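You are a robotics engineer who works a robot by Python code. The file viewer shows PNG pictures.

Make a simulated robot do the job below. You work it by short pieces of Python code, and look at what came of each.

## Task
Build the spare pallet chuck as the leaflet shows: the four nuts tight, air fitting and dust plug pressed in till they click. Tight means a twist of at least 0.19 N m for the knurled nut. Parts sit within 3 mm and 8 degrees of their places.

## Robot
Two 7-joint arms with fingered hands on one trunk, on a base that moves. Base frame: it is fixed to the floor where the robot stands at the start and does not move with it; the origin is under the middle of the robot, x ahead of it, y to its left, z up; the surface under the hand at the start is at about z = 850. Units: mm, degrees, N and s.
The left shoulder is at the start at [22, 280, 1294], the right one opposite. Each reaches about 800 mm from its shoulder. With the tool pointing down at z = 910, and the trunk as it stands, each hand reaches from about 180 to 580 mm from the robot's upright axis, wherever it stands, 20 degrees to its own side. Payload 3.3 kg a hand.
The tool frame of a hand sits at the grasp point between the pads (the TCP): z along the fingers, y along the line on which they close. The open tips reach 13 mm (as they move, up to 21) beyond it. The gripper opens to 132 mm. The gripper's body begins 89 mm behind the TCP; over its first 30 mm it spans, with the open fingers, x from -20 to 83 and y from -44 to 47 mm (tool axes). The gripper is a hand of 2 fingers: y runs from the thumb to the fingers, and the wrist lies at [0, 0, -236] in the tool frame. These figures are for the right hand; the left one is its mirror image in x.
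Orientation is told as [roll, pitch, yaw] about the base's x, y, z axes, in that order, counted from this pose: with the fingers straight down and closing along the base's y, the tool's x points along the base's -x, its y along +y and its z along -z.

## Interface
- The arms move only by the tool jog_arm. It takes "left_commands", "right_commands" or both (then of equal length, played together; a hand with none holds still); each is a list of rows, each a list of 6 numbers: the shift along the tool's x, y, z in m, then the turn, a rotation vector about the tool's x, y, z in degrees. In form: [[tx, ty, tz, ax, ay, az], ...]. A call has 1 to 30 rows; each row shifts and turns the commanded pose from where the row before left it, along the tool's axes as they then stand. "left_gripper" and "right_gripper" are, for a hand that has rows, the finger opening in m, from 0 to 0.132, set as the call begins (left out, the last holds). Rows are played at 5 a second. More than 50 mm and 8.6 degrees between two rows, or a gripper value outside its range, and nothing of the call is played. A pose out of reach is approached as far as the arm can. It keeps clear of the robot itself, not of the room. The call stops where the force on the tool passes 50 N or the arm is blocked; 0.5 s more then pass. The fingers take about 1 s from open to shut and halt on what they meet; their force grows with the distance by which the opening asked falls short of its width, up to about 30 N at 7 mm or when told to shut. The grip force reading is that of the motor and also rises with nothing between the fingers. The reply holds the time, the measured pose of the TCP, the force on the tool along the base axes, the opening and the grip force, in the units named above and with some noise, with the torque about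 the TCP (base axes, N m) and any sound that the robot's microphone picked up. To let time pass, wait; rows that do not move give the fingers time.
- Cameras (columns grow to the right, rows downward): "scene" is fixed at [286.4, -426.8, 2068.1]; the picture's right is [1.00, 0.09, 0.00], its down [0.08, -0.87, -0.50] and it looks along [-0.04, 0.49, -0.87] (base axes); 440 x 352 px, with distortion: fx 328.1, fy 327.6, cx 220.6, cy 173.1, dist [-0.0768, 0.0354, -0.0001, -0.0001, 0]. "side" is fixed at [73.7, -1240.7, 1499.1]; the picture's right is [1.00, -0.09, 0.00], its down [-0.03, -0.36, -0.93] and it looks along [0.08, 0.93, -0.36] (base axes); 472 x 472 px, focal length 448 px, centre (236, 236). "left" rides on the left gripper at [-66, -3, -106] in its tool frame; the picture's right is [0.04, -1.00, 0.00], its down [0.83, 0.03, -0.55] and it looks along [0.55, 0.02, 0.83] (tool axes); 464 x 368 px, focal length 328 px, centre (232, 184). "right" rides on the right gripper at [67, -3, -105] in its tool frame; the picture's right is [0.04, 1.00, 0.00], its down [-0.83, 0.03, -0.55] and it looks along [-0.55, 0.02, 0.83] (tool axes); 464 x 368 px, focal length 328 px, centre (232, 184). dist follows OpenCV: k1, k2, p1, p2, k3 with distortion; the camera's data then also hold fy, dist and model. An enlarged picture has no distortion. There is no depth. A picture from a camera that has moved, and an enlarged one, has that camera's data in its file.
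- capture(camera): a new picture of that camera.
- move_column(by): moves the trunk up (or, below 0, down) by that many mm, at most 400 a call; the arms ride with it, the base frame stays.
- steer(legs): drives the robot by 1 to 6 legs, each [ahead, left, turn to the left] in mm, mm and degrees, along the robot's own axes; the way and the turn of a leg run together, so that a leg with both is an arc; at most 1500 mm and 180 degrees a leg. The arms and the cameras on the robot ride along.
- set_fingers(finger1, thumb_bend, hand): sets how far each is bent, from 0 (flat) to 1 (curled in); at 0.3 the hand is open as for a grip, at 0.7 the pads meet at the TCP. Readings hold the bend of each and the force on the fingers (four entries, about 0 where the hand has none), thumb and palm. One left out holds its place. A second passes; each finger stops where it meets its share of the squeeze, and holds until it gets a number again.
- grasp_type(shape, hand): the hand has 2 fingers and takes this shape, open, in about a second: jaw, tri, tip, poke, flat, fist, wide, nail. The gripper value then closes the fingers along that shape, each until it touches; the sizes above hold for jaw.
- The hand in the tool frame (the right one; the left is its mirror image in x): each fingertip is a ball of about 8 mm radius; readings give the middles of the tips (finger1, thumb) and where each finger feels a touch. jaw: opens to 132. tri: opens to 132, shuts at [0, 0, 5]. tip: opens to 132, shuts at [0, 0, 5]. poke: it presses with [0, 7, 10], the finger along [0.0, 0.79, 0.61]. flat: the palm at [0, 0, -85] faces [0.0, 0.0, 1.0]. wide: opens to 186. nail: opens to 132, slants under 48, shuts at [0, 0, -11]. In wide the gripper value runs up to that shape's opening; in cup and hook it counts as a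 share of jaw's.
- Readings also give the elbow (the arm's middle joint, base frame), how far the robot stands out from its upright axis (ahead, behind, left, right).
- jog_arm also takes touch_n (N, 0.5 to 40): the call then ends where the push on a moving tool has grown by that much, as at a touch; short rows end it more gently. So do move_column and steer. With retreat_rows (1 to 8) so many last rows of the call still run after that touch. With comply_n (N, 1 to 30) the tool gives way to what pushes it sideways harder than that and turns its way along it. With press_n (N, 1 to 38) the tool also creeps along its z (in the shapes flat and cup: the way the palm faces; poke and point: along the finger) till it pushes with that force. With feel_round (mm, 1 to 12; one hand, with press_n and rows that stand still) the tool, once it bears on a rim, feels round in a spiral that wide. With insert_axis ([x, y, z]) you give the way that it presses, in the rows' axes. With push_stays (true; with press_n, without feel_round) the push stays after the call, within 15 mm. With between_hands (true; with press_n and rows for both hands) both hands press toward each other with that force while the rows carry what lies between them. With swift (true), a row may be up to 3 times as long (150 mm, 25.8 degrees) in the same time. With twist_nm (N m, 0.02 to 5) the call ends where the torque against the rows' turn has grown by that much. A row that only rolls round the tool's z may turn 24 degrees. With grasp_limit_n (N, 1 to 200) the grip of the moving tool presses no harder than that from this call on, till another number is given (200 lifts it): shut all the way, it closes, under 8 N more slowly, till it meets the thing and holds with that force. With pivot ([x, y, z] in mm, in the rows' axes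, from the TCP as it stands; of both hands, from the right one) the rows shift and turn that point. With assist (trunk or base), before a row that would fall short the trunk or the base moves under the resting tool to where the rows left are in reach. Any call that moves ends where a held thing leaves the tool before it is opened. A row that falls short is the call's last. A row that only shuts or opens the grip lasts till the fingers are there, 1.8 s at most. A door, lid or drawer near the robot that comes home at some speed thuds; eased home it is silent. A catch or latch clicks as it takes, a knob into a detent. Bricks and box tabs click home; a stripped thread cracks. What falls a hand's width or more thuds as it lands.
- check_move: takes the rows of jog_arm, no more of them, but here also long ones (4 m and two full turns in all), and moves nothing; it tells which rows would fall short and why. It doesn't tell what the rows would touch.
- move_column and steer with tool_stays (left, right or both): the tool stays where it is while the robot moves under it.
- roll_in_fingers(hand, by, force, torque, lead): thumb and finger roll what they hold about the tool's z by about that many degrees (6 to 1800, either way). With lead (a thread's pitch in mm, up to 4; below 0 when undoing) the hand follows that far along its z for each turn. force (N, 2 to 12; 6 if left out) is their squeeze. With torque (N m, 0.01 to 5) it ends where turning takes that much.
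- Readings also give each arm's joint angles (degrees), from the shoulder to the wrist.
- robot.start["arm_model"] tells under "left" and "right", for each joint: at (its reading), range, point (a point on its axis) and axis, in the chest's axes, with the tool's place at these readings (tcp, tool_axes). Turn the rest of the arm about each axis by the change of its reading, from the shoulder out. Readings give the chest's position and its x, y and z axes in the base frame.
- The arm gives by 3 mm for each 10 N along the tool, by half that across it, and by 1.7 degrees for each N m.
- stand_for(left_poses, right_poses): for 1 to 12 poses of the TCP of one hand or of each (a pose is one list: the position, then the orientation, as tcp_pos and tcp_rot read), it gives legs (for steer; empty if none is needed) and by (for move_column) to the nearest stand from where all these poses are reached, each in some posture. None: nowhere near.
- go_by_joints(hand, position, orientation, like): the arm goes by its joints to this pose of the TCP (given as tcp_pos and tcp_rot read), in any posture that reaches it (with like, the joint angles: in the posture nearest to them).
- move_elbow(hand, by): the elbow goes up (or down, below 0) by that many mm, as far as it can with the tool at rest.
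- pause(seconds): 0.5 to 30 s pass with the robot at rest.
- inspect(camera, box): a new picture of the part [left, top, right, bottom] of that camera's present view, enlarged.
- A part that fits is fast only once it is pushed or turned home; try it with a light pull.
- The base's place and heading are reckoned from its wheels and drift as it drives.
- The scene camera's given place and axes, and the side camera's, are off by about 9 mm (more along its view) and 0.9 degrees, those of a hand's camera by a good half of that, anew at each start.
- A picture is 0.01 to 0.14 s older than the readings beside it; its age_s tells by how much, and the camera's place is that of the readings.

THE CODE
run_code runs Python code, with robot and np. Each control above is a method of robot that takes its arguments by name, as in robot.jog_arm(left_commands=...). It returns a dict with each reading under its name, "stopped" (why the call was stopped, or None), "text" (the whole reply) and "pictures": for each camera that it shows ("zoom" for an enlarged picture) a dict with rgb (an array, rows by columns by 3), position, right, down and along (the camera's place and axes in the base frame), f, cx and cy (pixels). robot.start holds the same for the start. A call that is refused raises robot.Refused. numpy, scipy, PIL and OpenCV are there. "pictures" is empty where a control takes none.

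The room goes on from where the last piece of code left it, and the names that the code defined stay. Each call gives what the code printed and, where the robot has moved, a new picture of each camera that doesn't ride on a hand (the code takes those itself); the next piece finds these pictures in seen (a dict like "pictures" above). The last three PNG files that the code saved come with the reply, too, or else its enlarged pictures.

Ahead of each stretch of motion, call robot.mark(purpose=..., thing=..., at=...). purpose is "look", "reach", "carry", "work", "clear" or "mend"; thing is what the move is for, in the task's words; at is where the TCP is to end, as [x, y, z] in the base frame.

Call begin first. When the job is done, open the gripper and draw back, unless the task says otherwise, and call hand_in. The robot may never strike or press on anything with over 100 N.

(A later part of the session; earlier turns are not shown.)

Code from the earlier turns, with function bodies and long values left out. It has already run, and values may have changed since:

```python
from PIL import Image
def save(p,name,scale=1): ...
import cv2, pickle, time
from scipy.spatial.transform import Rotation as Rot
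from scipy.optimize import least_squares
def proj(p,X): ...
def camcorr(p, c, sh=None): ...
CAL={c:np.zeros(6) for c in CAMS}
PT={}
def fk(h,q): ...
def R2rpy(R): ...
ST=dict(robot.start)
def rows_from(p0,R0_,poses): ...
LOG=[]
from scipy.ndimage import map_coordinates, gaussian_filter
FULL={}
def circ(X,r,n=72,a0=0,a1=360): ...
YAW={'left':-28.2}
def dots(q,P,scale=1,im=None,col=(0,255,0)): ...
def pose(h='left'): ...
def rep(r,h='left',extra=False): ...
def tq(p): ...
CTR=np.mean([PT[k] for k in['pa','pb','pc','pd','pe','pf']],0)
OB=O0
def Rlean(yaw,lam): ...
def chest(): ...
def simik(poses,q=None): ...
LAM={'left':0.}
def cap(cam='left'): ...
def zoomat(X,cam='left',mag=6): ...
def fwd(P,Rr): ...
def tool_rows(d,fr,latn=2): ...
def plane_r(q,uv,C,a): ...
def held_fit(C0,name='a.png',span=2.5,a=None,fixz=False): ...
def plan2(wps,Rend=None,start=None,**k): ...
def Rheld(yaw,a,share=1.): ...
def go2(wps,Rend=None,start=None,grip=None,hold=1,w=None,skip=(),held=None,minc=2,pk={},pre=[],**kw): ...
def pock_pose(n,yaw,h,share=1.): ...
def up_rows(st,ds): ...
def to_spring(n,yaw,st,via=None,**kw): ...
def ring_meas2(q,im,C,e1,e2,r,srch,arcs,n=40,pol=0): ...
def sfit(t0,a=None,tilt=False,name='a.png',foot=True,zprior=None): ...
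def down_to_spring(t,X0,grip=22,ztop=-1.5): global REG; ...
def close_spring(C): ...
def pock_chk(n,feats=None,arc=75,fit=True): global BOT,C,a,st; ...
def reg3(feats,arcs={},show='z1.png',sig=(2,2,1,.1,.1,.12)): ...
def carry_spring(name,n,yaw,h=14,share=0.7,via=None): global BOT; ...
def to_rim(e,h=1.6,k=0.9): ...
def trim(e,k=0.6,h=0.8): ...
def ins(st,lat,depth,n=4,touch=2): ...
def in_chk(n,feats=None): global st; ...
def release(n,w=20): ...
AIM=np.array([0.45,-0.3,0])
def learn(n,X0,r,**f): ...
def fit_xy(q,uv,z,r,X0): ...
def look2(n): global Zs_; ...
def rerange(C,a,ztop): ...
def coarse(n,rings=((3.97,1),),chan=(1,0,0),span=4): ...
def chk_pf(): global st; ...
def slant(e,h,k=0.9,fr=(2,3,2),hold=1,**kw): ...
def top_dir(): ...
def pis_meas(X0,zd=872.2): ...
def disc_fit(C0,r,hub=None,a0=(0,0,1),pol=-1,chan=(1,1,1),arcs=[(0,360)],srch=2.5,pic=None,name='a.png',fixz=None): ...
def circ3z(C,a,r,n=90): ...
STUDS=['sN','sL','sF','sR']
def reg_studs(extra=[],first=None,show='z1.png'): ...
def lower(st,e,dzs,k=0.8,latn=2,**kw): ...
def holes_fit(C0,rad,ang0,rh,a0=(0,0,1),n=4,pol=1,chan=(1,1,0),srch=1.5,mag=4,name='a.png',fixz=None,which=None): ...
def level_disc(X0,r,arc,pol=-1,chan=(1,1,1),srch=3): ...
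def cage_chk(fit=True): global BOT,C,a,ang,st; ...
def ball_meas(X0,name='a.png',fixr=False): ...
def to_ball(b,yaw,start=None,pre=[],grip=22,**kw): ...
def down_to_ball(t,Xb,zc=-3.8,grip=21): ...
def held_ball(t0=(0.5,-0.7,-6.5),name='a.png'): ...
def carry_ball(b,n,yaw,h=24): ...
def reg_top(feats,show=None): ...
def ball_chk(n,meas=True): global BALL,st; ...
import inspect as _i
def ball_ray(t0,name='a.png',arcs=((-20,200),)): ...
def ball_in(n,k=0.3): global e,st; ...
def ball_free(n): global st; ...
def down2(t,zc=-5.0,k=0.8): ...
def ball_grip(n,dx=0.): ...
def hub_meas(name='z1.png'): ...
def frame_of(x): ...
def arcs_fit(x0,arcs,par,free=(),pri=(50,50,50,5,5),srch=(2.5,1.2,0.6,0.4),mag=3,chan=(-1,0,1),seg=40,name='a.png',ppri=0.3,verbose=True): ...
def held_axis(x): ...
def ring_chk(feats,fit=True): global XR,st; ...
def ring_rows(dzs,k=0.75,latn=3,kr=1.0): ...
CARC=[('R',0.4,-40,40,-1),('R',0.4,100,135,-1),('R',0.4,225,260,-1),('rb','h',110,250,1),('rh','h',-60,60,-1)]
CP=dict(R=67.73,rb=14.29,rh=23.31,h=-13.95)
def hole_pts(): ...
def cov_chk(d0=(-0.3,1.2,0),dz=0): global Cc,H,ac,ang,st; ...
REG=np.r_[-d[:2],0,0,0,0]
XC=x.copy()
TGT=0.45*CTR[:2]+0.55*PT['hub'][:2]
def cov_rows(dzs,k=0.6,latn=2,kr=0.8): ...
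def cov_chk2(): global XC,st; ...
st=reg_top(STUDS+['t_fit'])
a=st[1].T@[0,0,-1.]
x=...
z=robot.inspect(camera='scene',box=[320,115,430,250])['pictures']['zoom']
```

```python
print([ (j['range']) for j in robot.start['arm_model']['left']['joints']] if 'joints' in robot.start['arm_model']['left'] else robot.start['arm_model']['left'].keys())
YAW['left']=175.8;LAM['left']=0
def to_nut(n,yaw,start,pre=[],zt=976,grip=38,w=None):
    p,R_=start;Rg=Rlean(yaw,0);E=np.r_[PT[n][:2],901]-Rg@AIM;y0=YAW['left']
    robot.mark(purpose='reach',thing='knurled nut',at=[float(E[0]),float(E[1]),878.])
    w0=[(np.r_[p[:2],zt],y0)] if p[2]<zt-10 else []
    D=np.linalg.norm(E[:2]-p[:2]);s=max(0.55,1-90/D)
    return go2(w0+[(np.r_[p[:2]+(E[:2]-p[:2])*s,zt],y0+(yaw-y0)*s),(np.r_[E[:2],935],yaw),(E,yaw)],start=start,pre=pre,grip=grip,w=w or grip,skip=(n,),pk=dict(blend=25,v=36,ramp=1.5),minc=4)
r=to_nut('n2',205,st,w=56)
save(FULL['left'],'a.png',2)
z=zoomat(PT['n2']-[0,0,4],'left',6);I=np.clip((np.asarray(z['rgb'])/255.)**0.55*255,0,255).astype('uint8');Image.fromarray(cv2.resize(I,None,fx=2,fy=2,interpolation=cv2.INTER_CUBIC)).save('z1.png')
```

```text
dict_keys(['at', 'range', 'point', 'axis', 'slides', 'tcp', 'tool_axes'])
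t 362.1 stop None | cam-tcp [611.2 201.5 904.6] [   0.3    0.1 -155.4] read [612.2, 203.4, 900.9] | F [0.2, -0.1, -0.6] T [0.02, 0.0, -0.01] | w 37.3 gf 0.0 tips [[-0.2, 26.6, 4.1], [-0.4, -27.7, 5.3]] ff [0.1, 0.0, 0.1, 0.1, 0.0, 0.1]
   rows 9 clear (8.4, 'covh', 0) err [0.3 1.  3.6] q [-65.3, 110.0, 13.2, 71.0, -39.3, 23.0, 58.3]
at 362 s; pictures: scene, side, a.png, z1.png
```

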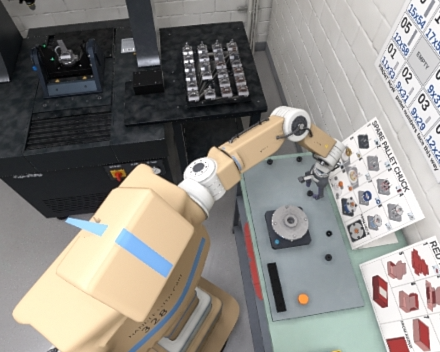

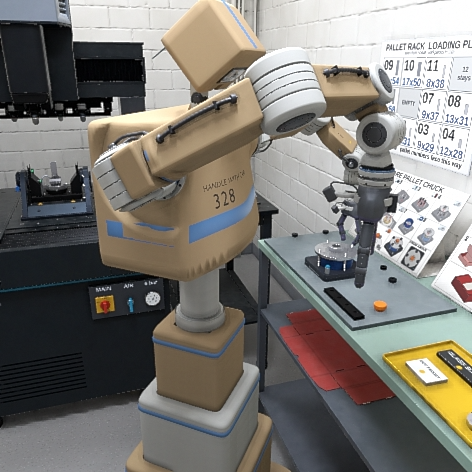

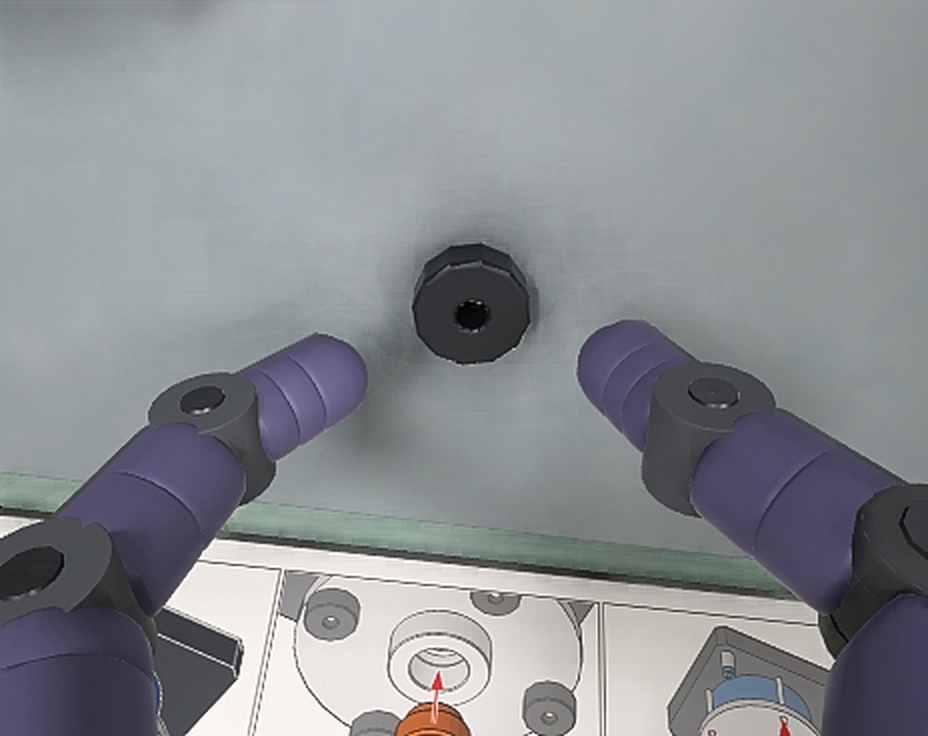

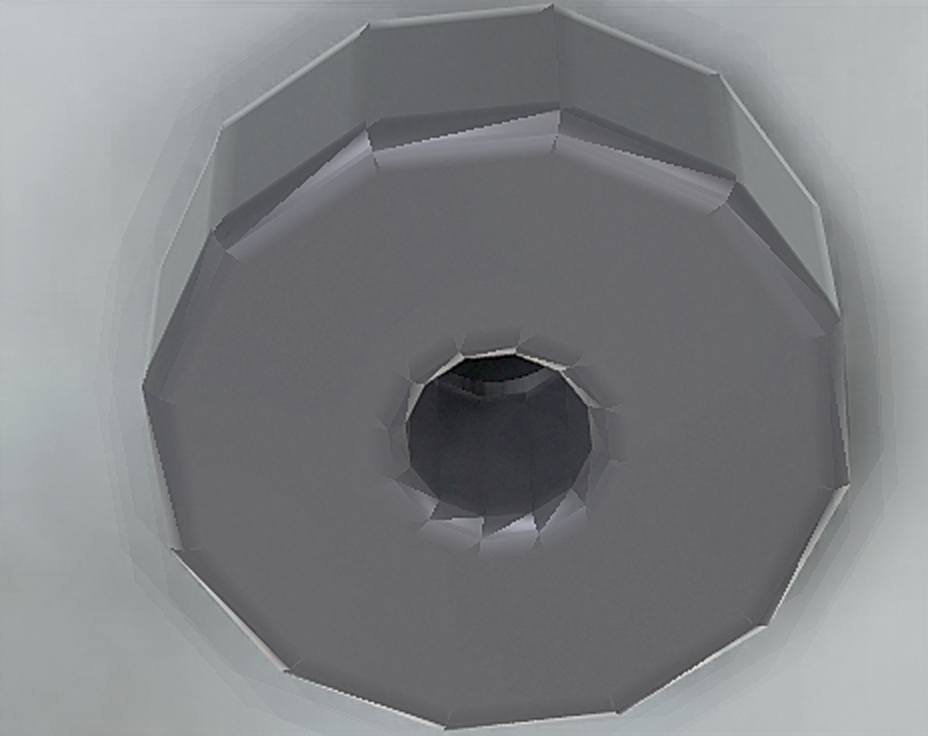

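```python
print(robot.start['arm_model']['left']['range'])
def poly_r(th,th0,A): return A/np.cos(np.radians((th-th0+15)%30-15))
def nut_fit(x0,th0=None,par=dict(A=12.5,Hh=9.3),free=(),arcs=((-80,80,0.7),(125,235,'Hh')),pri=(20,20,1,.05,.05),name='a.png',srch=(2.0,1.0,.5,.35),hole=True,verbose=True):
    p,R_=pose();x=np.array(x0,float);x00=x.copy();par=dict(par);z=zoomat(p+R_@(x[:3]+[0,0,3]),'left',4.5);q=tq(z)
    rgb=np.asarray(z['rgb']).astype(float);im=gaussian_filter(np.log(rgb.mean(-1)+12),0.9);th=0. if th0 is None else th0;val=lambda k,pp:pp[k] if isinstance(k,str) else k
    o=q['position']
    def meas(C,Rp,an,rr,sr,pol=1):
        N=np.cos(np.radians(an))[:,None]*Rp[:,0]+np.sin(np.radians(an))[:,None]*Rp[:,1];s=np.linspace(-sr,sr,33)
        uv=proj(q,(C+N[:,None]*(rr[:,None]+s[None])[:,:,None]).reshape(-1,3))-0.5
        V=map_coordinates(im,[uv[:,1],uv[:,0]],order=1,mode='nearest').reshape(len(an),-1);g=np.maximum(pol*np.gradient(V,axis=1),0);j=g.argmax(1);gm=g.max(1)
        wv=np.maximum(g-0.6*gm[:,None],0)*(np.abs(np.arange(33)[None]-j[:,None])<7);off=(wv*s).sum(1)/np.maximum(wv.sum(1),1e-9);ok=(gm>0.25*np.median(gm))&(j>0)&(j<32)
        return proj(q,C+N*(rr+off)[:,None])[ok]
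    def loc(U,C,Rp):
        D=np.array(q['along'])+np.outer((U[:,0]-q['cx'])/q['f'],q['right'])+np.outer((U[:,1]-q['cy'])/q['f'],q['down']);P=o+D*((C-o)@Rp[:,2]/(D@Rp[:,2]))[:,None];L=(P-C)@Rp
        return np.hypot(L[:,0],L[:,1]),np.degrees(np.arctan2(L[:,1],L[:,0]))
    for it,sr in enumerate(srch):
        Rp=frame_of(x);obs=[]
        for a,b,dd in arcs:
            an=np.arange(a,b,2.);obs.append((dd,meas(x[:3]+Rp[:,2]*val(dd,par),Rp,an,poly_r(an,th,par['A']),sr)))
        def f(v):
            pp=dict(par);pp.update({k:v[6+i] for i,k in enumerate(free)});Rp=frame_of(v);out=[]
            for dd,U in obs:
                r_,a_=loc(U,v[:3]+Rp[:,2]*val(dd,pp),Rp);out.append(r_-poly_r(a_,v[5],pp['A']))
            return np.concatenate(out+[(v[:5]-x00)/np.array(pri)*0.3])
        ss=[least_squares(f,np.r_[x,t_,[par[k] for k in free]],loss='cauchy',f_scale=0.08) for t_ in ((th,) if it>1 or th0 is not None else (-10,0,10))];s=min(ss,key=lambda s:s.cost)
        x=s.x[:5];th=(s.x[5]+15)%30-15;par.update({k:s.x[6+i] for i,k in enumerate(free)})
    Rp=frame_of(x);P=[]
    for a,b,dd in arcs:
        an=np.arange(a,b,3.);rr=poly_r(an,th,par['A']);P.append(x[:3]+np.c_[rr*np.cos(np.radians(an)),rr*np.sin(np.radians(an)),val(dd,par)+0*an]@Rp.T)
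    P.append(circ3z(x[:3]+Rp[:,2]*0.7,Rp[:,2],3.3,24));I=dict(q);I['rgb']=np.clip((rgb/255.)**0.6*255,0,255).astype('uint8')
    if name: Image.fromarray(cv2.resize(dots(I,np.vstack(P)),None,fx=2,fy=2)).save(name)
    if verbose: print('  nut top in tool',x.round(2),'flat at %.1f'%th,{k:round(float(par[k]),2) for k in free},'med %.3f'%np.median(np.abs(s.fun)))
    return x,th,par
p,R_=pose();a=R_.T@[0,0,-1.];t=R_.T@(PT['n2']-p);print(t)
xn,th,par=nut_fit(np.r_[t,np.degrees(a[:2])],free=('A','Hh'),pri=(20,20,0.01,.01,.01))
cap('side');z=zoomat(PT['n3']-[0,0,6],'side',6);I=np.asarray(z['rgb'])[186:286,186:286];Image.fromarray(cv2.resize(np.clip((I/255.)**0.6*255,0,255).astype('uint8'),None,fx=8,fy=8,interpolation=cv2.INTER_CUBIC)).save('z1.png')
```

```text
[[-66.0, 170.0], [-23.0, 147.0], [-147.0, 147.0], [2.0, 144.0], [-84.0, 84.0], [-115.0, 115.0], [-172.0, 172.0]]
[-0.30460346  0.33023435 26.16807843]
  nut top in tool [ 0.57 -0.65 26.17 -0.13 -0.26] flat at -4.6 {'A': 12.07, 'Hh': 9.65} med 0.024
at 362 s; pictures: a.png, z1.png
```

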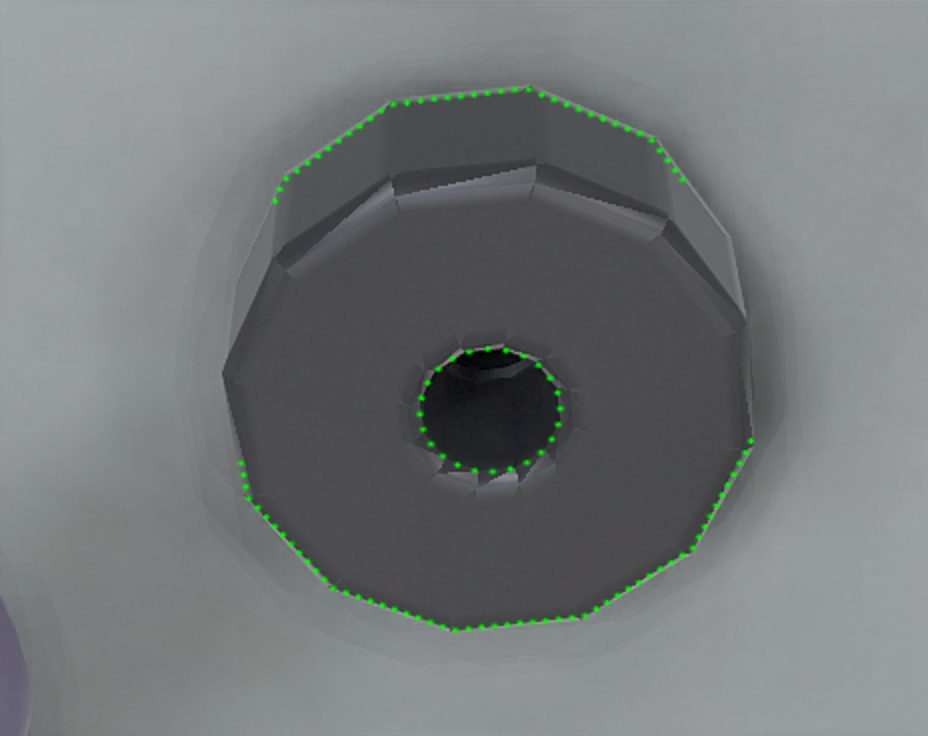

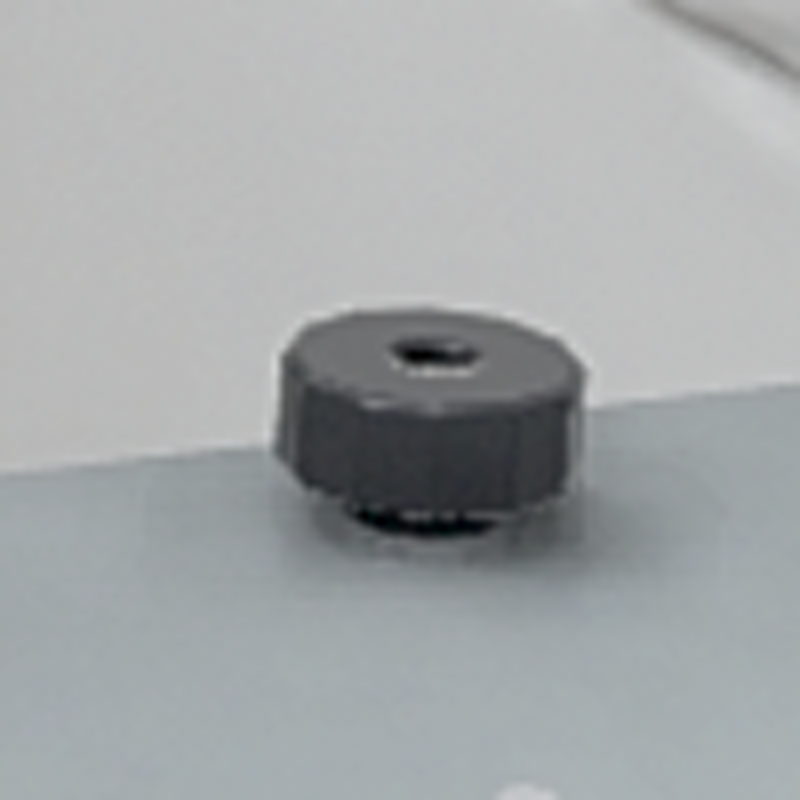

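```python
NP=dict(A=12.03,Hh=9.6)
def nut_down(xn,th,zt=1.2,k=0.55,grip=32):
    p,R_=pose();C=p+R_@np.array([k*(xn[0]-AIM[0])+AIM[0],k*(xn[1]-AIM[1])+AIM[1],xn[2]]);yaw=R2rpy(R_)[2]-th;Rr=Rlean(yaw,0);rv=Rot.from_matrix(R_.T@Rr).as_rotvec()
    Pe=C-Rr@np.array([AIM[0],AIM[1],zt]);poses=[]
    for s,u in ((0.22,0.4),(0.58,0.8),(0.88,1),(1,1),(1,1)): poses.append((np.r_[(p+(Pe-p)*u)[:2],(p+(Pe-p)*s)[2]],R_@Rot.from_rotvec(rv*u).as_matrix()))
    r=rep(robot.jog_arm(left_commands=rows_from(p,R_,poses),left_gripper=grip/1000));YAW['left']=YAW['left']-th;assert r['stopped'] is None
    p,R_=pose();a=R_.T@[0,0,-1.]
    return nut_fit(np.r_[AIM[:2],zt,np.degrees(a[:2])],0.,NP,pri=(20,20,3,.01,.01),arcs=((-65,65,0.7),(125,235,'Hh')),srch=(3,1.5,.7,.4,.3))
p,R_=pose();a=R_.T@[0,0,-1.]
xn,th,_=nut_fit(xn,th,NP,pri=(20,20,3,.01,.01),name=None)
xn,th,_=nut_down(xn,th)
```

```text
nut top in tool [ 0.34 -0.65 25.76 -0.13 -0.26] flat at -4.7 {} med 0.027
t 363.0 stop None | cam-tcp [611.2 201.  894.2] [  -0.4    0.  -152.4] read [611.6, 201.2, 891.5] | F [0.3, -0.5, 0.5] T [0.0, 0.0, -0.02] | w 30.3 gf 0.2 tips [[0.8, 21.0, 4.2], [-0.3, -22.9, 3.8]] ff [0.0, 0.1, 0.1, 0.0, 0.0, 0.0]
   >> left hand out of reach, approached as far as the arm can: row 2 (row 2: joint 1 at its end (1 is at the shoulder); short by 5.0 mm and 1.0 degrees)
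  nut top in tool [ 0.2   0.19  3.04 -0.    0.39] flat at 0.3 {} med 0.079
at 363 s; pictures: scene, side, a.png
```

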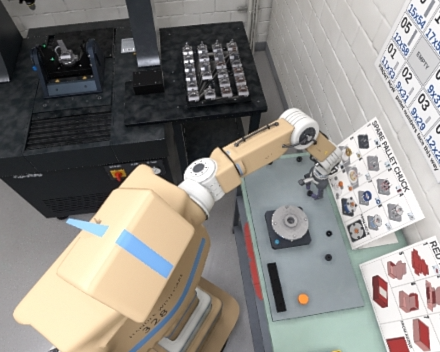

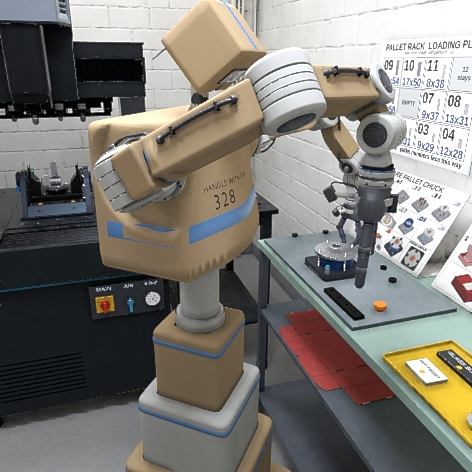

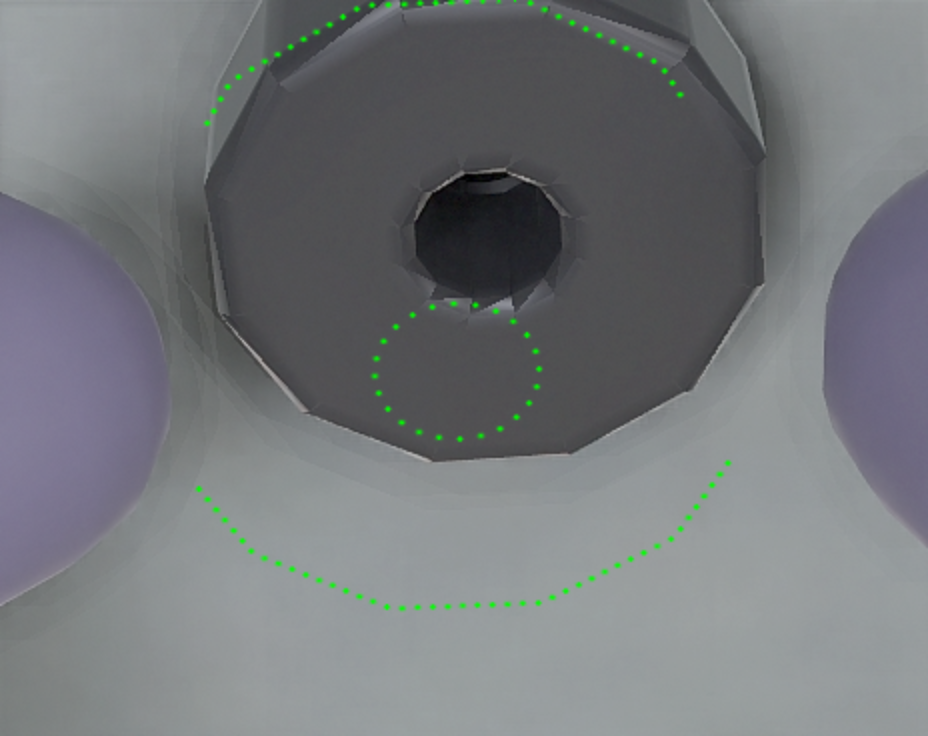

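```python
print(LOG[-1])
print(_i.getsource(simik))
print(robot.check_move(left_commands=[[0,0,0.005,0,0,0]]*3)['text'])
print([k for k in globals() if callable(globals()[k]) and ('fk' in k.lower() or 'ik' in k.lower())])
```

```text
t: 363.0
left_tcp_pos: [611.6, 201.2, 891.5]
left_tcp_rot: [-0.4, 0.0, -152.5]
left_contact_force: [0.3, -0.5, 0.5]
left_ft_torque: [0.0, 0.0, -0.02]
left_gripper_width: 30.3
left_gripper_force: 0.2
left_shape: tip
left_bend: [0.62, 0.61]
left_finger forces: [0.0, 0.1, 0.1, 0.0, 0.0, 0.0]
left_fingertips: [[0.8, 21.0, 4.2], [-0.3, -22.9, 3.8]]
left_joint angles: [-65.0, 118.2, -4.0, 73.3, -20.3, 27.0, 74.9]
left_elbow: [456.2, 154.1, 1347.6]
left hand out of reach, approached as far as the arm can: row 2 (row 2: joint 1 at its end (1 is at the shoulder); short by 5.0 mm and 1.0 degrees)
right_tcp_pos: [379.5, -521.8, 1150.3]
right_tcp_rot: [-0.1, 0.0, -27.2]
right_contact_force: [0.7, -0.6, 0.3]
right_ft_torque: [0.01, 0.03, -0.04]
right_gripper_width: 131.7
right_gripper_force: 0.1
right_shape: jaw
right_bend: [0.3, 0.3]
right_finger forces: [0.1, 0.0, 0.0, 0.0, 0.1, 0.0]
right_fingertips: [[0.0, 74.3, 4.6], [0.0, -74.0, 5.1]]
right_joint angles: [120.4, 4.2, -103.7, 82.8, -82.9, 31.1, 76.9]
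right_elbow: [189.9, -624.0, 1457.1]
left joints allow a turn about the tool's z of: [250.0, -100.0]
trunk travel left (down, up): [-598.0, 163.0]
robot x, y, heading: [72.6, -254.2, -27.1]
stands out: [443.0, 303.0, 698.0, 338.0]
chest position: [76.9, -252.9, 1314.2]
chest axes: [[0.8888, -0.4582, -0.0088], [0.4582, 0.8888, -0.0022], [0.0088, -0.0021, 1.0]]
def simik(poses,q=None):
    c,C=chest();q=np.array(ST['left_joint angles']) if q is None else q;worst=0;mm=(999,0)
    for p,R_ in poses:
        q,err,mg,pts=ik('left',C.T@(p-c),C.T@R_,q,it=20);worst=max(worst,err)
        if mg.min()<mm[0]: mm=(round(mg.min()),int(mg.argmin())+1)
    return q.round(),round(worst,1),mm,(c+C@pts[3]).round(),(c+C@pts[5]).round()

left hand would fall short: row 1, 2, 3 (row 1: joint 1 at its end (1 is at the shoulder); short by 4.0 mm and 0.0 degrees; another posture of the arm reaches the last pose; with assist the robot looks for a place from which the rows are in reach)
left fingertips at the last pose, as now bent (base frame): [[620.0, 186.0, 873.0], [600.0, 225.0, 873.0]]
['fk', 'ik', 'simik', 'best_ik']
at 363 s; pictures: scene, side
```

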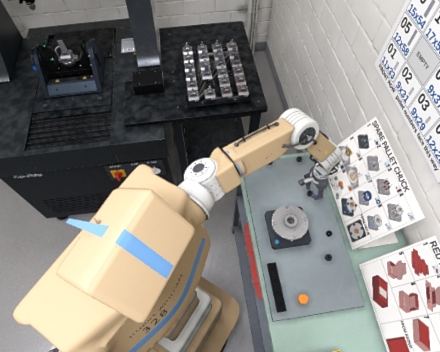

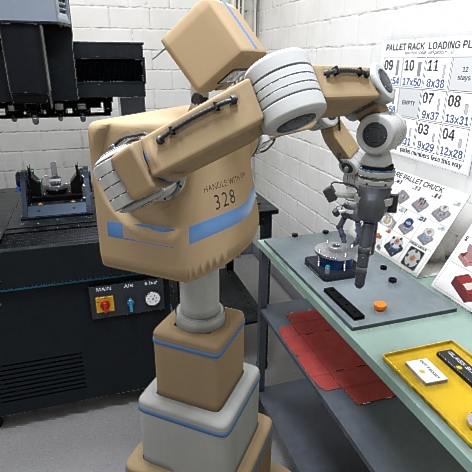

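```python
RNG=np.array(robot.start['arm_model']['left']['range'])
def manifold(p,R_,dz=0,q0=None):
    c,C=chest();c=c+[0,0,dz];pt=C.T@(p-c);Rt=C.T@R_;out=[]
    def res(v,j1):
        q=np.r_[j1,v];o=fk('left',q);return np.r_[o[0]-pt,300*Rot.from_matrix(o[1]@Rt.T).as_rotvec()]
    for j1 in np.arange(-65,140,10.):
        best=None
        for j2 in (70,105,125):
            s=least_squares(res,[j2,-40-j1*0.85,90,-50,10,50],args=(j1,))
            if s.cost<0.5 and (best is None or True):
                q=np.r_[j1,s.x];mg=np.minimum(q-RNG[:,0],RNG[:,1]-q).min()
                if mg>-5 and (best is None or mg>best[1]): best=(q,mg)
        if best is not None: out.append((best[0].round(),round(best[1]),(c+C@fk('left',best[0])[2][3]).round()))
    return out
o=fk('left',np.array(ST['left_joint angles']));print(len(o))
for q,mg,el in manifold(np.r_[PT['n2'][:2],879.],Rlean(209,0)): print(q,mg,el)
```

```text
4
[ 25.  53.  27.  37. -89. -63.   2.] -5 [ 410.  160. 1175.]
[ 35.  69. -36.  47. -79. -13.  25.] 5 [ 418.  184. 1228.]
[ 45.  72. -58.  52. -73.  -3.  32.] 11 [ 421.  187. 1245.]
[ 55.  74. -76.  55. -68.   4.  37.] 16 [ 424.  188. 1258.]
[ 65.  75. -92.  57. -64.   8.  41.] 20 [ 427.  188. 1268.]
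[  75.   75. -108.   59.  -59.   12.   45.] 25 [ 430.  187. 1278.]
[  85.   74. -124.   62.  -53.   16.   50.] 23 [ 434.  184. 1289.]
[  95.   72. -142.   64.  -46.   20.   56.] 5 [ 439.  179. 1301.]
at 363 s; pictures: none, as the robot has not moved
```

```python
def scan(p,R_,dz):
    c,C=chest();c=c+[0,0,dz];pt=C.T@(p-c);Rt=C.T@R_;outs={}
    def res(v,j1):
        o=fk('left',np.r_[j1,v]);return np.r_[o[0]-pt,300*Rot.from_matrix(o[1]@Rt.T).as_rotvec()]
    for j1 in np.arange(-60,135,15.):
        for j2 in (60,85,105,125):
            s=least_squares(res,[j2,-40-j1*0.85,90,-50,10,40],args=(j1,),max_nfev=40)
            q=np.r_[j1,s.x];q[6]=(q[6]+180)%360-180;mg=np.minimum(q-RNG[:,0],RNG[:,1]-q).min()
            if s.cost<0.5 and mg>3: outs[j1]=(int(j1),int(q[1]),int(mg));break
    return list(outs.values())
import time;t0=time.time()
T={'n2':(np.r_[PT['n2'][:2],879.],209),'n3':(np.r_[PT['n3'][:2],879.],170),'n4':(np.r_[PT['n4'][:2],879.],205),'n1':(np.r_[PT['n1'][:2],879.],125),'sF':(np.r_[PT['sF'][:2],950.],210),'sN':(np.r_[PT['sN'][:2],950.],210)}
for dz in (0,-40,-80):
    for k,(p_,y_) in T.items(): print(dz,k,scan(p_,Rlean(y_,0),dz))
print(time.time()-t0)
```

```text
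0 n2 [(45, 72, 11), (60, 74, 18), (75, 74, 25), (90, 72, 14)]
0 n3 [(60, 71, 8)]
0 n4 [(-60, 65, 6), (-30, 104, 36), (-15, 103, 43), (0, 102, 44), (15, 101, 45), (30, 101, 45), (45, 102, 41), (60, 102, 32), (75, 104, 24), (90, 106, 18), (105, 110, 15), (120, 114, 11)]
0 n1 [(75, 40, 12), (90, 37, 13)]
0 sF [(-60, 110, 6), (75, 76, 3), (90, 75, 8), (105, 74, 14)]
0 sN [(-60, 99, 6), (-45, 104, 11), (75, 84, 5), (90, 83, 7), (105, 82, 9), (120, 81, 5)]
-40 n2 [(-60, 111, 6), (45, 75, 3), (60, 77, 8), (75, 78, 13), (90, 77, 18), (105, 75, 7)]
-40 n3 [(60, 67, 6), (75, 73, 6)]
-40 n4 [(-30, 112, 34), (-15, 110, 36), (0, 109, 37), (15, 108, 38), (30, 108, 38), (45, 108, 38), (60, 108, 35), (75, 109, 26), (90, 111, 18), (105, 113, 8)]
-40 n1 [(90, 42, 18)]
-40 sF [(-60, 105, 6), (-45, 112, 21), (120, 74, 9)]
-40 sN [(-45, 97, 4), (-30, 134, 7)]
-80 n2 [(-60, 102, 6), (-45, 112, 21), (75, 80, 3), (90, 80, 6), (105, 79, 11)]
-80 n3 [(-60, 104, 6), (30, 72, 5), (75, 69, 8)]
-80 n4 [(-30, 119, 27), (-15, 117, 29), (0, 116, 30), (15, 115, 31), (30, 113, 33), (45, 113, 33), (60, 113, 25), (75, 113, 16), (90, 114, 6)]
-80 n1 [(90, 44, 6), (105, 40, 8)]
-80 sF [(-45, 107, 5), (-30, 134, 12)]
-80 sN [(-15, 105, 4)]
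26.994409799575806
at 363 s; pictures: none, as the robot has not moved
```

```python
p,R_=pose();a=R_.T@[0,0,-1.];print(np.degrees(a[:2]))
xn,th,_=nut_fit(np.r_[0.3,-0.8,15.4,np.degrees(a[:2])],-2.,NP,pri=(20,20,3,.01,.01),srch=(3,1.5,.7,.4,.3))
for dz in (-15,-25):
    for k in ('n2','sF','sN'): print(dz,k,scan(T[k][0],Rlean(T[k][1],0),dz))
```

```text
[-0.00397415  0.38722545]
  nut top in tool [ 1.67 -1.33 15.58 -0.    0.39] flat at -1.5 {} med 0.022
-15 n2 [(45, 73, 8), (60, 75, 14), (75, 76, 20), (90, 75, 20)]
-15 sF [(-60, 107, 6), (-45, 121, 21), (90, 76, 4), (105, 75, 9), (120, 72, 6)]
-15 sN [(-60, 97, 6), (-45, 100, 10), (90, 84, 3), (105, 83, 5), (120, 82, 8)]
-25 n2 [(45, 74, 6), (60, 76, 12), (75, 77, 17), (90, 76, 23)]
-25 sF [(-60, 106, 6), (-45, 116, 21), (105, 75, 6), (120, 73, 9)]
-25 sN [(-60, 96, 5), (-45, 99, 9), (-30, 115, 8), (120, 83, 5)]
at 363 s; pictures: a.png
```

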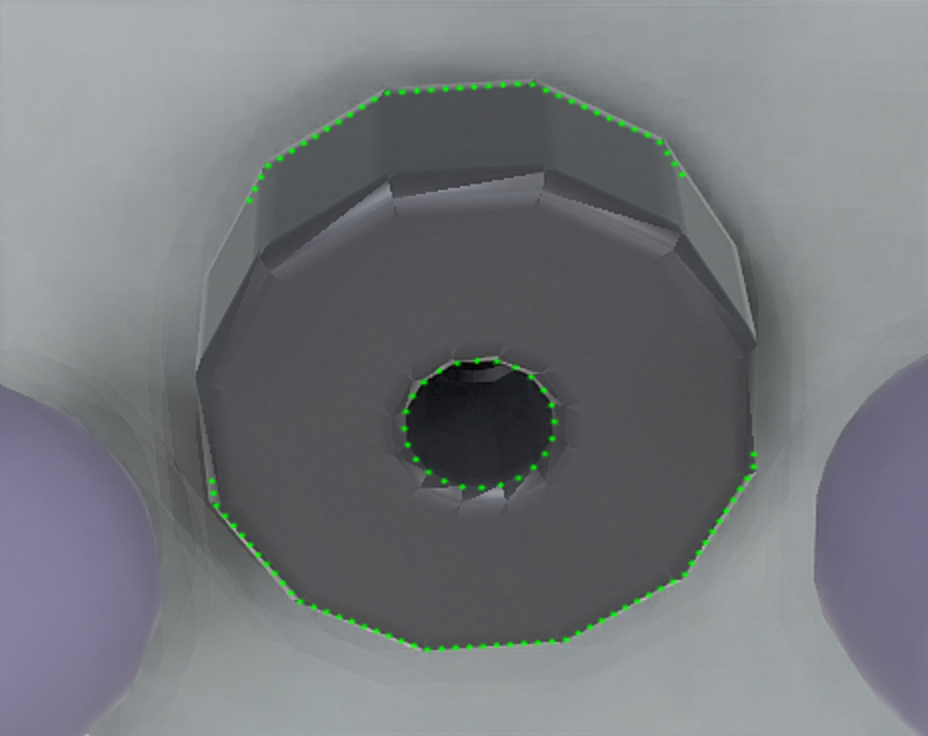

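```python
r=rep(robot.move_column(by=-13,touch_n=3))
print(r['left_joint angles'],r['chest position'])
p,R_=pose();a=R_.T@[0,0,-1.]
xn,th,_=nut_fit(np.r_[1.6,-1.3,p[2]-878.6,np.degrees(a[:2])],th,NP,pri=(20,20,3,.01,.01),arcs=((-65,65,0.7),(125,235,'Hh')),srch=(3,1.5,.7,.4,.3))
```

```text
t 364.2 stop None | cam-tcp [609.3 200.9 881.7] [  -0.3    0.  -152.4] read [609.7, 203.6, 878.9] | F [1.1, 0.4, 0.8] T [0.02, -0.01, -0.05] | w 31.5 gf 0.0 tips [[-0.1, 22.6, 5.0], [0.1, -24.1, 4.9]] ff [0.0, 0.1, 0.1, 0.1, 0.0, 0.0]
[-66.4, 115.8, 1.6, 72.0, -25.4, 26.0, 71.0] [77.7, -251.8, 1305.4]
  nut top in tool [ 1.27 -0.16  3.33 -0.01  0.33] flat at -1.4 {} med 0.021
at 364 s; pictures: scene, side, a.png
```

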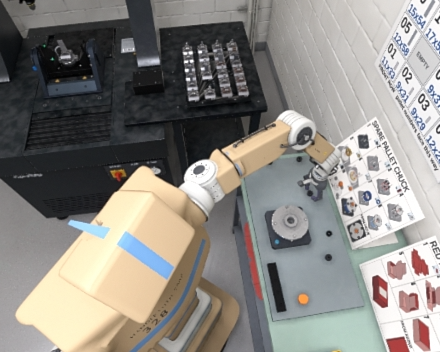

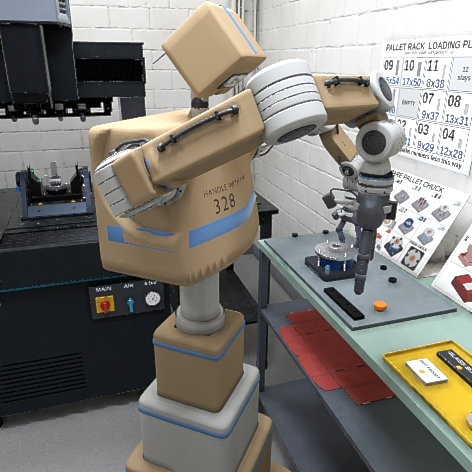

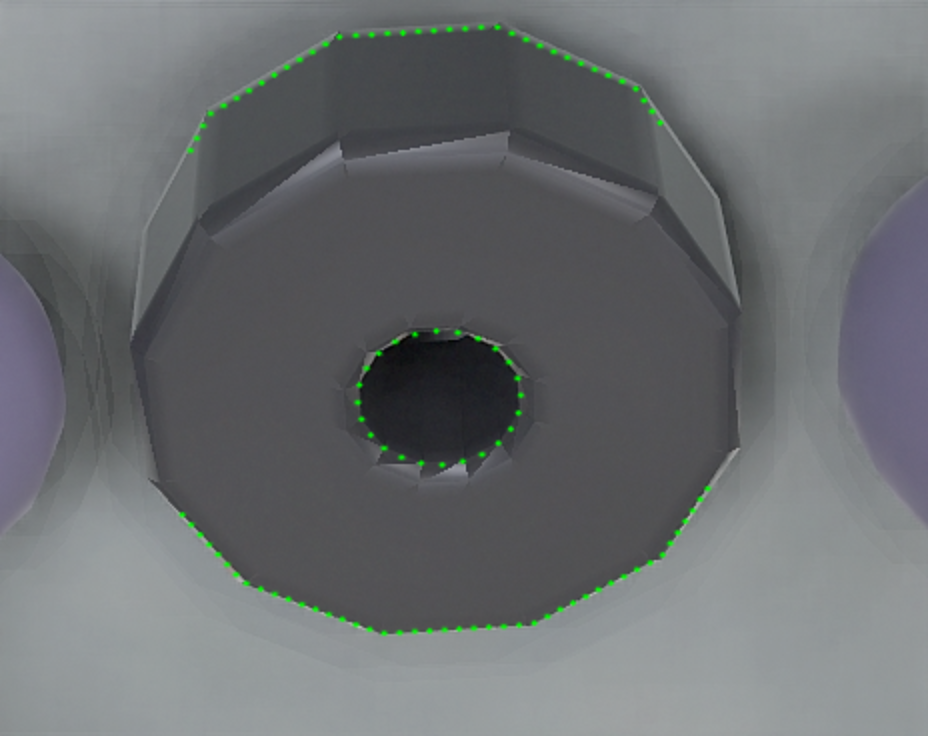

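```python
rows=tool_rows([0.45,0,2.3],[1,1],2)+[[0.]*6]
c_=robot.check_move(left_commands=rows)['text'];print(c_)
if 'every row is in reach' in c_: r=rep(robot.jog_arm(left_commands=rows,touch_n=2))
else: r=rep(robot.move_column(by=-2.5,touch_n=3))
print(r['left_joint angles'],r['chest position'])
p,R_=pose();a=R_.T@[0,0,-1.]
xn,th,_=nut_fit(np.r_[1.0,-0.2,1,np.degrees(a[:2])],th,NP,pri=(20,20,3,.01,.01),arcs=((-65,65,0.7),(125,235,'Hh')),srch=(3,1.5,.7,.4,.3))
```

```text
every row is in reach
left fingertips at the last pose, as now bent (base frame): [[622.0, 184.0, 872.0], [600.0, 226.0, 872.0]]
t 365.0 stop None | cam-tcp [609.  202.5 879.8] [  -0.3    0.  -152.3] read [610.8, 204.3, 877.5] | F [0.7, 0.1, -0.1] T [0.01, -0.02, 0.0] | w 31.5 gf 0.0 tips [[-0.1, 22.6, 5.0], [0.1, -24.1, 4.9]] ff [0.0, 0.0, 0.1, 0.0, 0.0, 0.0]
[-66.5, 117.6, -2.6, 72.4, -20.4, 26.8, 74.3] [77.6, -251.8, 1305.5]
  nut top in tool [ 0.99  0.81  1.94 -0.02  0.32] flat at -1.4 {} med 0.021
at 365 s; pictures: scene, side, a.png
```

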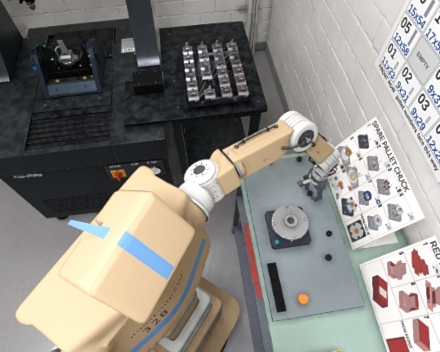

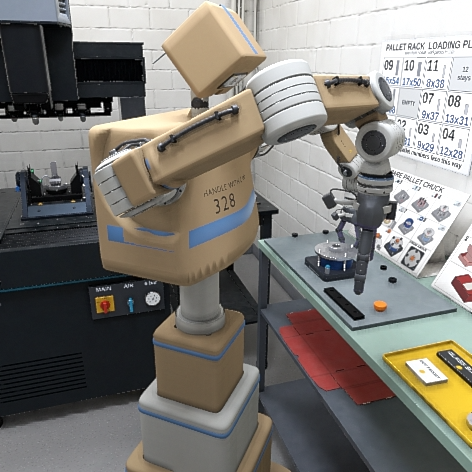

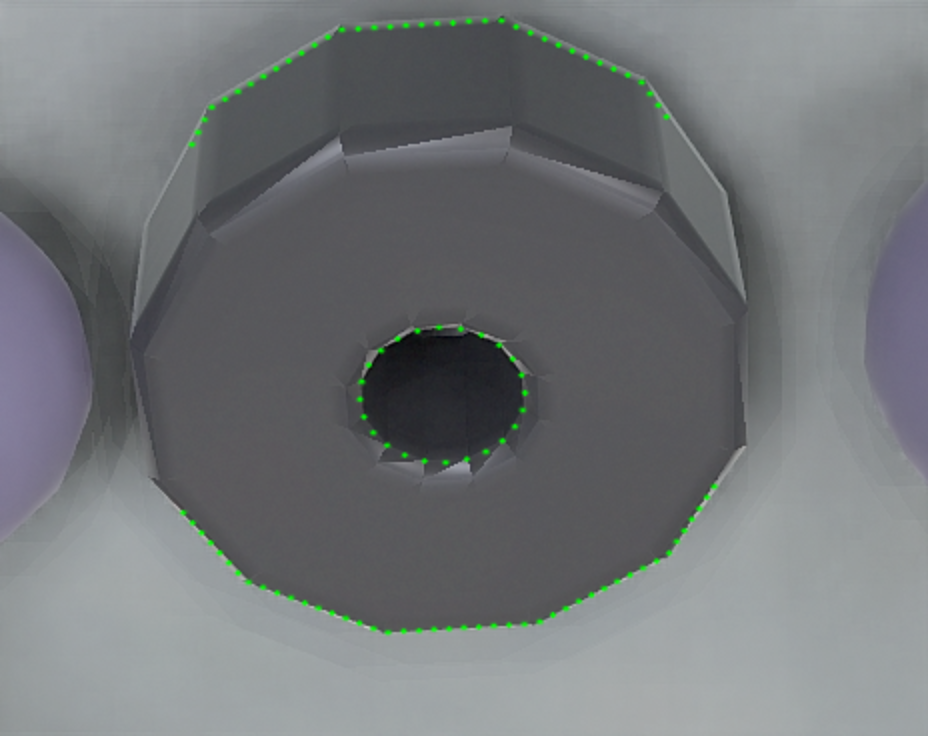

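```python
NARC=((-55,55,0.7),(128,232,'Hh'))
def nut_grip(s,d=(0,0,0)):
    global xn,th
    r=rep(robot.jog_arm(left_commands=tool_rows(d,[1],1)+[[0.]*6]*4,left_gripper=0.0,grasp_limit_n=6));ff=r['left_finger forces']
    if min(ff[0],ff[4])>2.5:
        robot.mark(purpose='carry',thing='knurled nut',at=[float(PT[s][0]),float(PT[s][1]),960.])
        r=rep(robot.jog_arm(left_commands=up_rows(pose(),[2,4,5])+[[0.]*6]))
    xn,th,_=nut_fit(np.r_[0.5,-0.4,xn[2]-d[2],0,0],0.,NP,pri=(20,20,3,1,1),arcs=NARC,srch=(2,1,.5,.35,.3))
nut_grip('sF',(0.2,0.3,0.9))
```

```text
t 366.8 stop None | cam-tcp [609.1 202.4 879.7] [  -0.3    0.  -152.4] read [610.9, 204.2, 877.4] | F [0.1, 0.4, -0.1] T [0.01, 0.0, -0.01] | w 22.7 gf 5.6 tips [[0.1, 18.6, 5.1], [0.3, -17.7, 4.3]] ff [5.0, 0.1, 0.0, 0.0, 5.1, 0.0]
   >> left_mean force: [-0.31, 0.04, -0.09]
   >> left_touch: [[1.1, 12.9, 4.8], [0.3, -12.1, 3.7]]
t 368.0 stop None | cam-tcp [609.  202.6 891.2] [  -0.3    0.  -152.5] read [609.4, 206.6, 889.7] | F [0.3, -0.7, 0.3] T [-0.01, 0.01, 0.0] | w 22.7 gf 6.3 tips [[0.1, 18.6, 5.1], [0.3, -17.7, 4.3]] ff [5.1, 0.1, 0.1, 0.0, 5.0, 0.1]
   >> left_touch: [[1.3, 13.8, 5.3], [-0.1, -12.3, 3.2]]
  nut top in tool [ 1.1   0.39  1.3  -0.04  0.06] flat at -2.3 {} med 0.021
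at 368 s; pictures: scene, side, a.png
```

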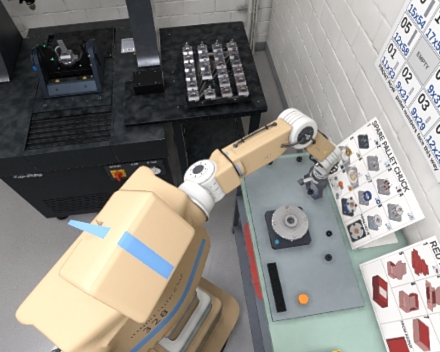

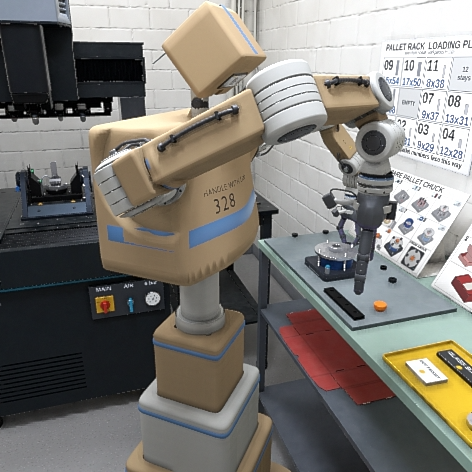

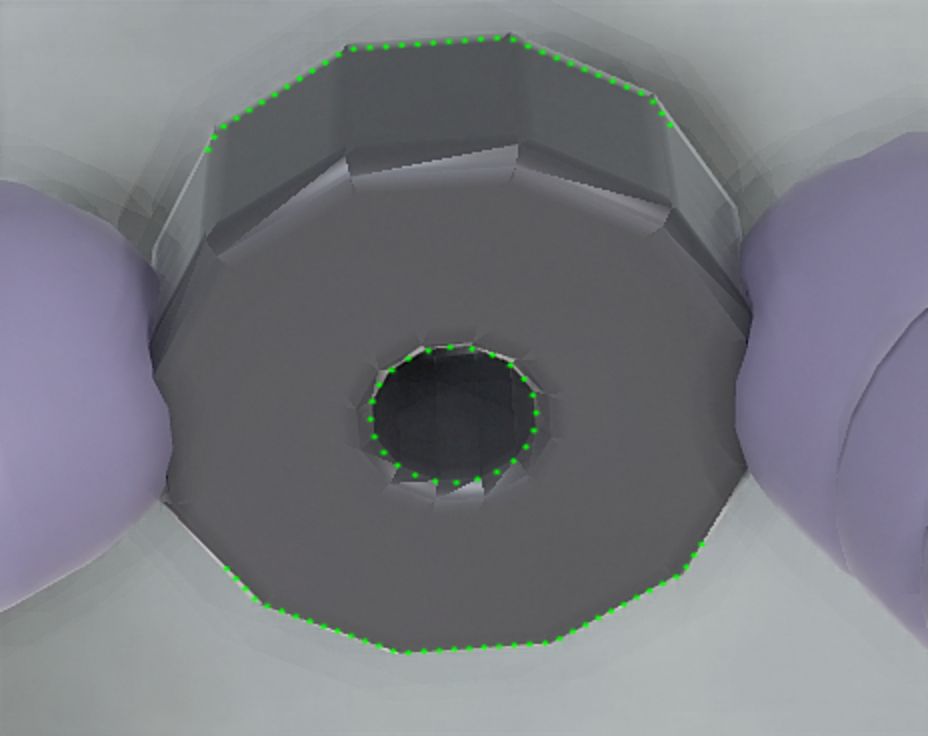

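```python
def carry_nut(n,s,yaw,h=14,zt=986,off=(-1.0,1.6)):
    OB.pop(n,None);a=held_axis(xn);Rr=Rheld(yaw,a);B=xn[:3]+a*14;E=PT[s]+[off[0],off[1],h]-Rr@B;p,R_=pose();y0=YAW['left'];D=np.linalg.norm(E[:2]-p[:2]);u=min(0.4,max(0.1,1-125/D))
    return go2([(np.r_[p[:2]+(E[:2]-p[:2])*u,zt],y0+(yaw-y0)*max(u,0.35)),(np.r_[E[:2]+(p[:2]-E[:2])*(12/D),zt],yaw),(E,yaw)],Rr,held=(12.5,15.5),w=23,pk=dict(blend=30,v=32,ramp=2.0),minc=5)
YAW['left']=207.5
r=carry_nut('n2','sF',212)
save(FULL['left'],'z2.png',2)
xn,th,_=nut_fit(xn,th,NP,pri=(1,1,1,1,1),arcs=NARC,srch=(1,.5,.35,.3))
st=reg_top(STUDS+['t_fit'],show='z1.png')
```

```text
t 370.6 stop None | cam-tcp [568.3  55.9 973.2] [   0.1   -0.1 -147.8] read [569.8, 58.4, 972.1] | F [-0.7, 0.1, -0.2] T [0.0, 0.01, 0.0] | w 22.7 gf 5.8 tips [[0.1, 18.6, 5.1], [0.3, -17.7, 4.3]] ff [4.9, 0.0, 0.1, 0.0, 5.0, 0.0]
   >> left_touch: [[1.3, 13.3, 5.1], [-0.5, -12.1, 3.8]]
   rows 11 clear (13.7, 'sF', 9) err [-1.6 -2.4 -2.3] q [-37.3, 127.2, -3.4, 109.0, -37.5, 14.0, 97.4]
  nut top in tool [ 1.24  0.46  1.26 -0.05  0.19] flat at -3.0 {} med 0.019
  coarse sL [ 2.1 -1.7] 0.95
  reg ['sL'] [ 2.04 -1.45 -0.35 -0.01 -0.01 -0.01] rms 0.46
at 371 s; pictures: scene, side, z2.png, a.png, z1.png
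```

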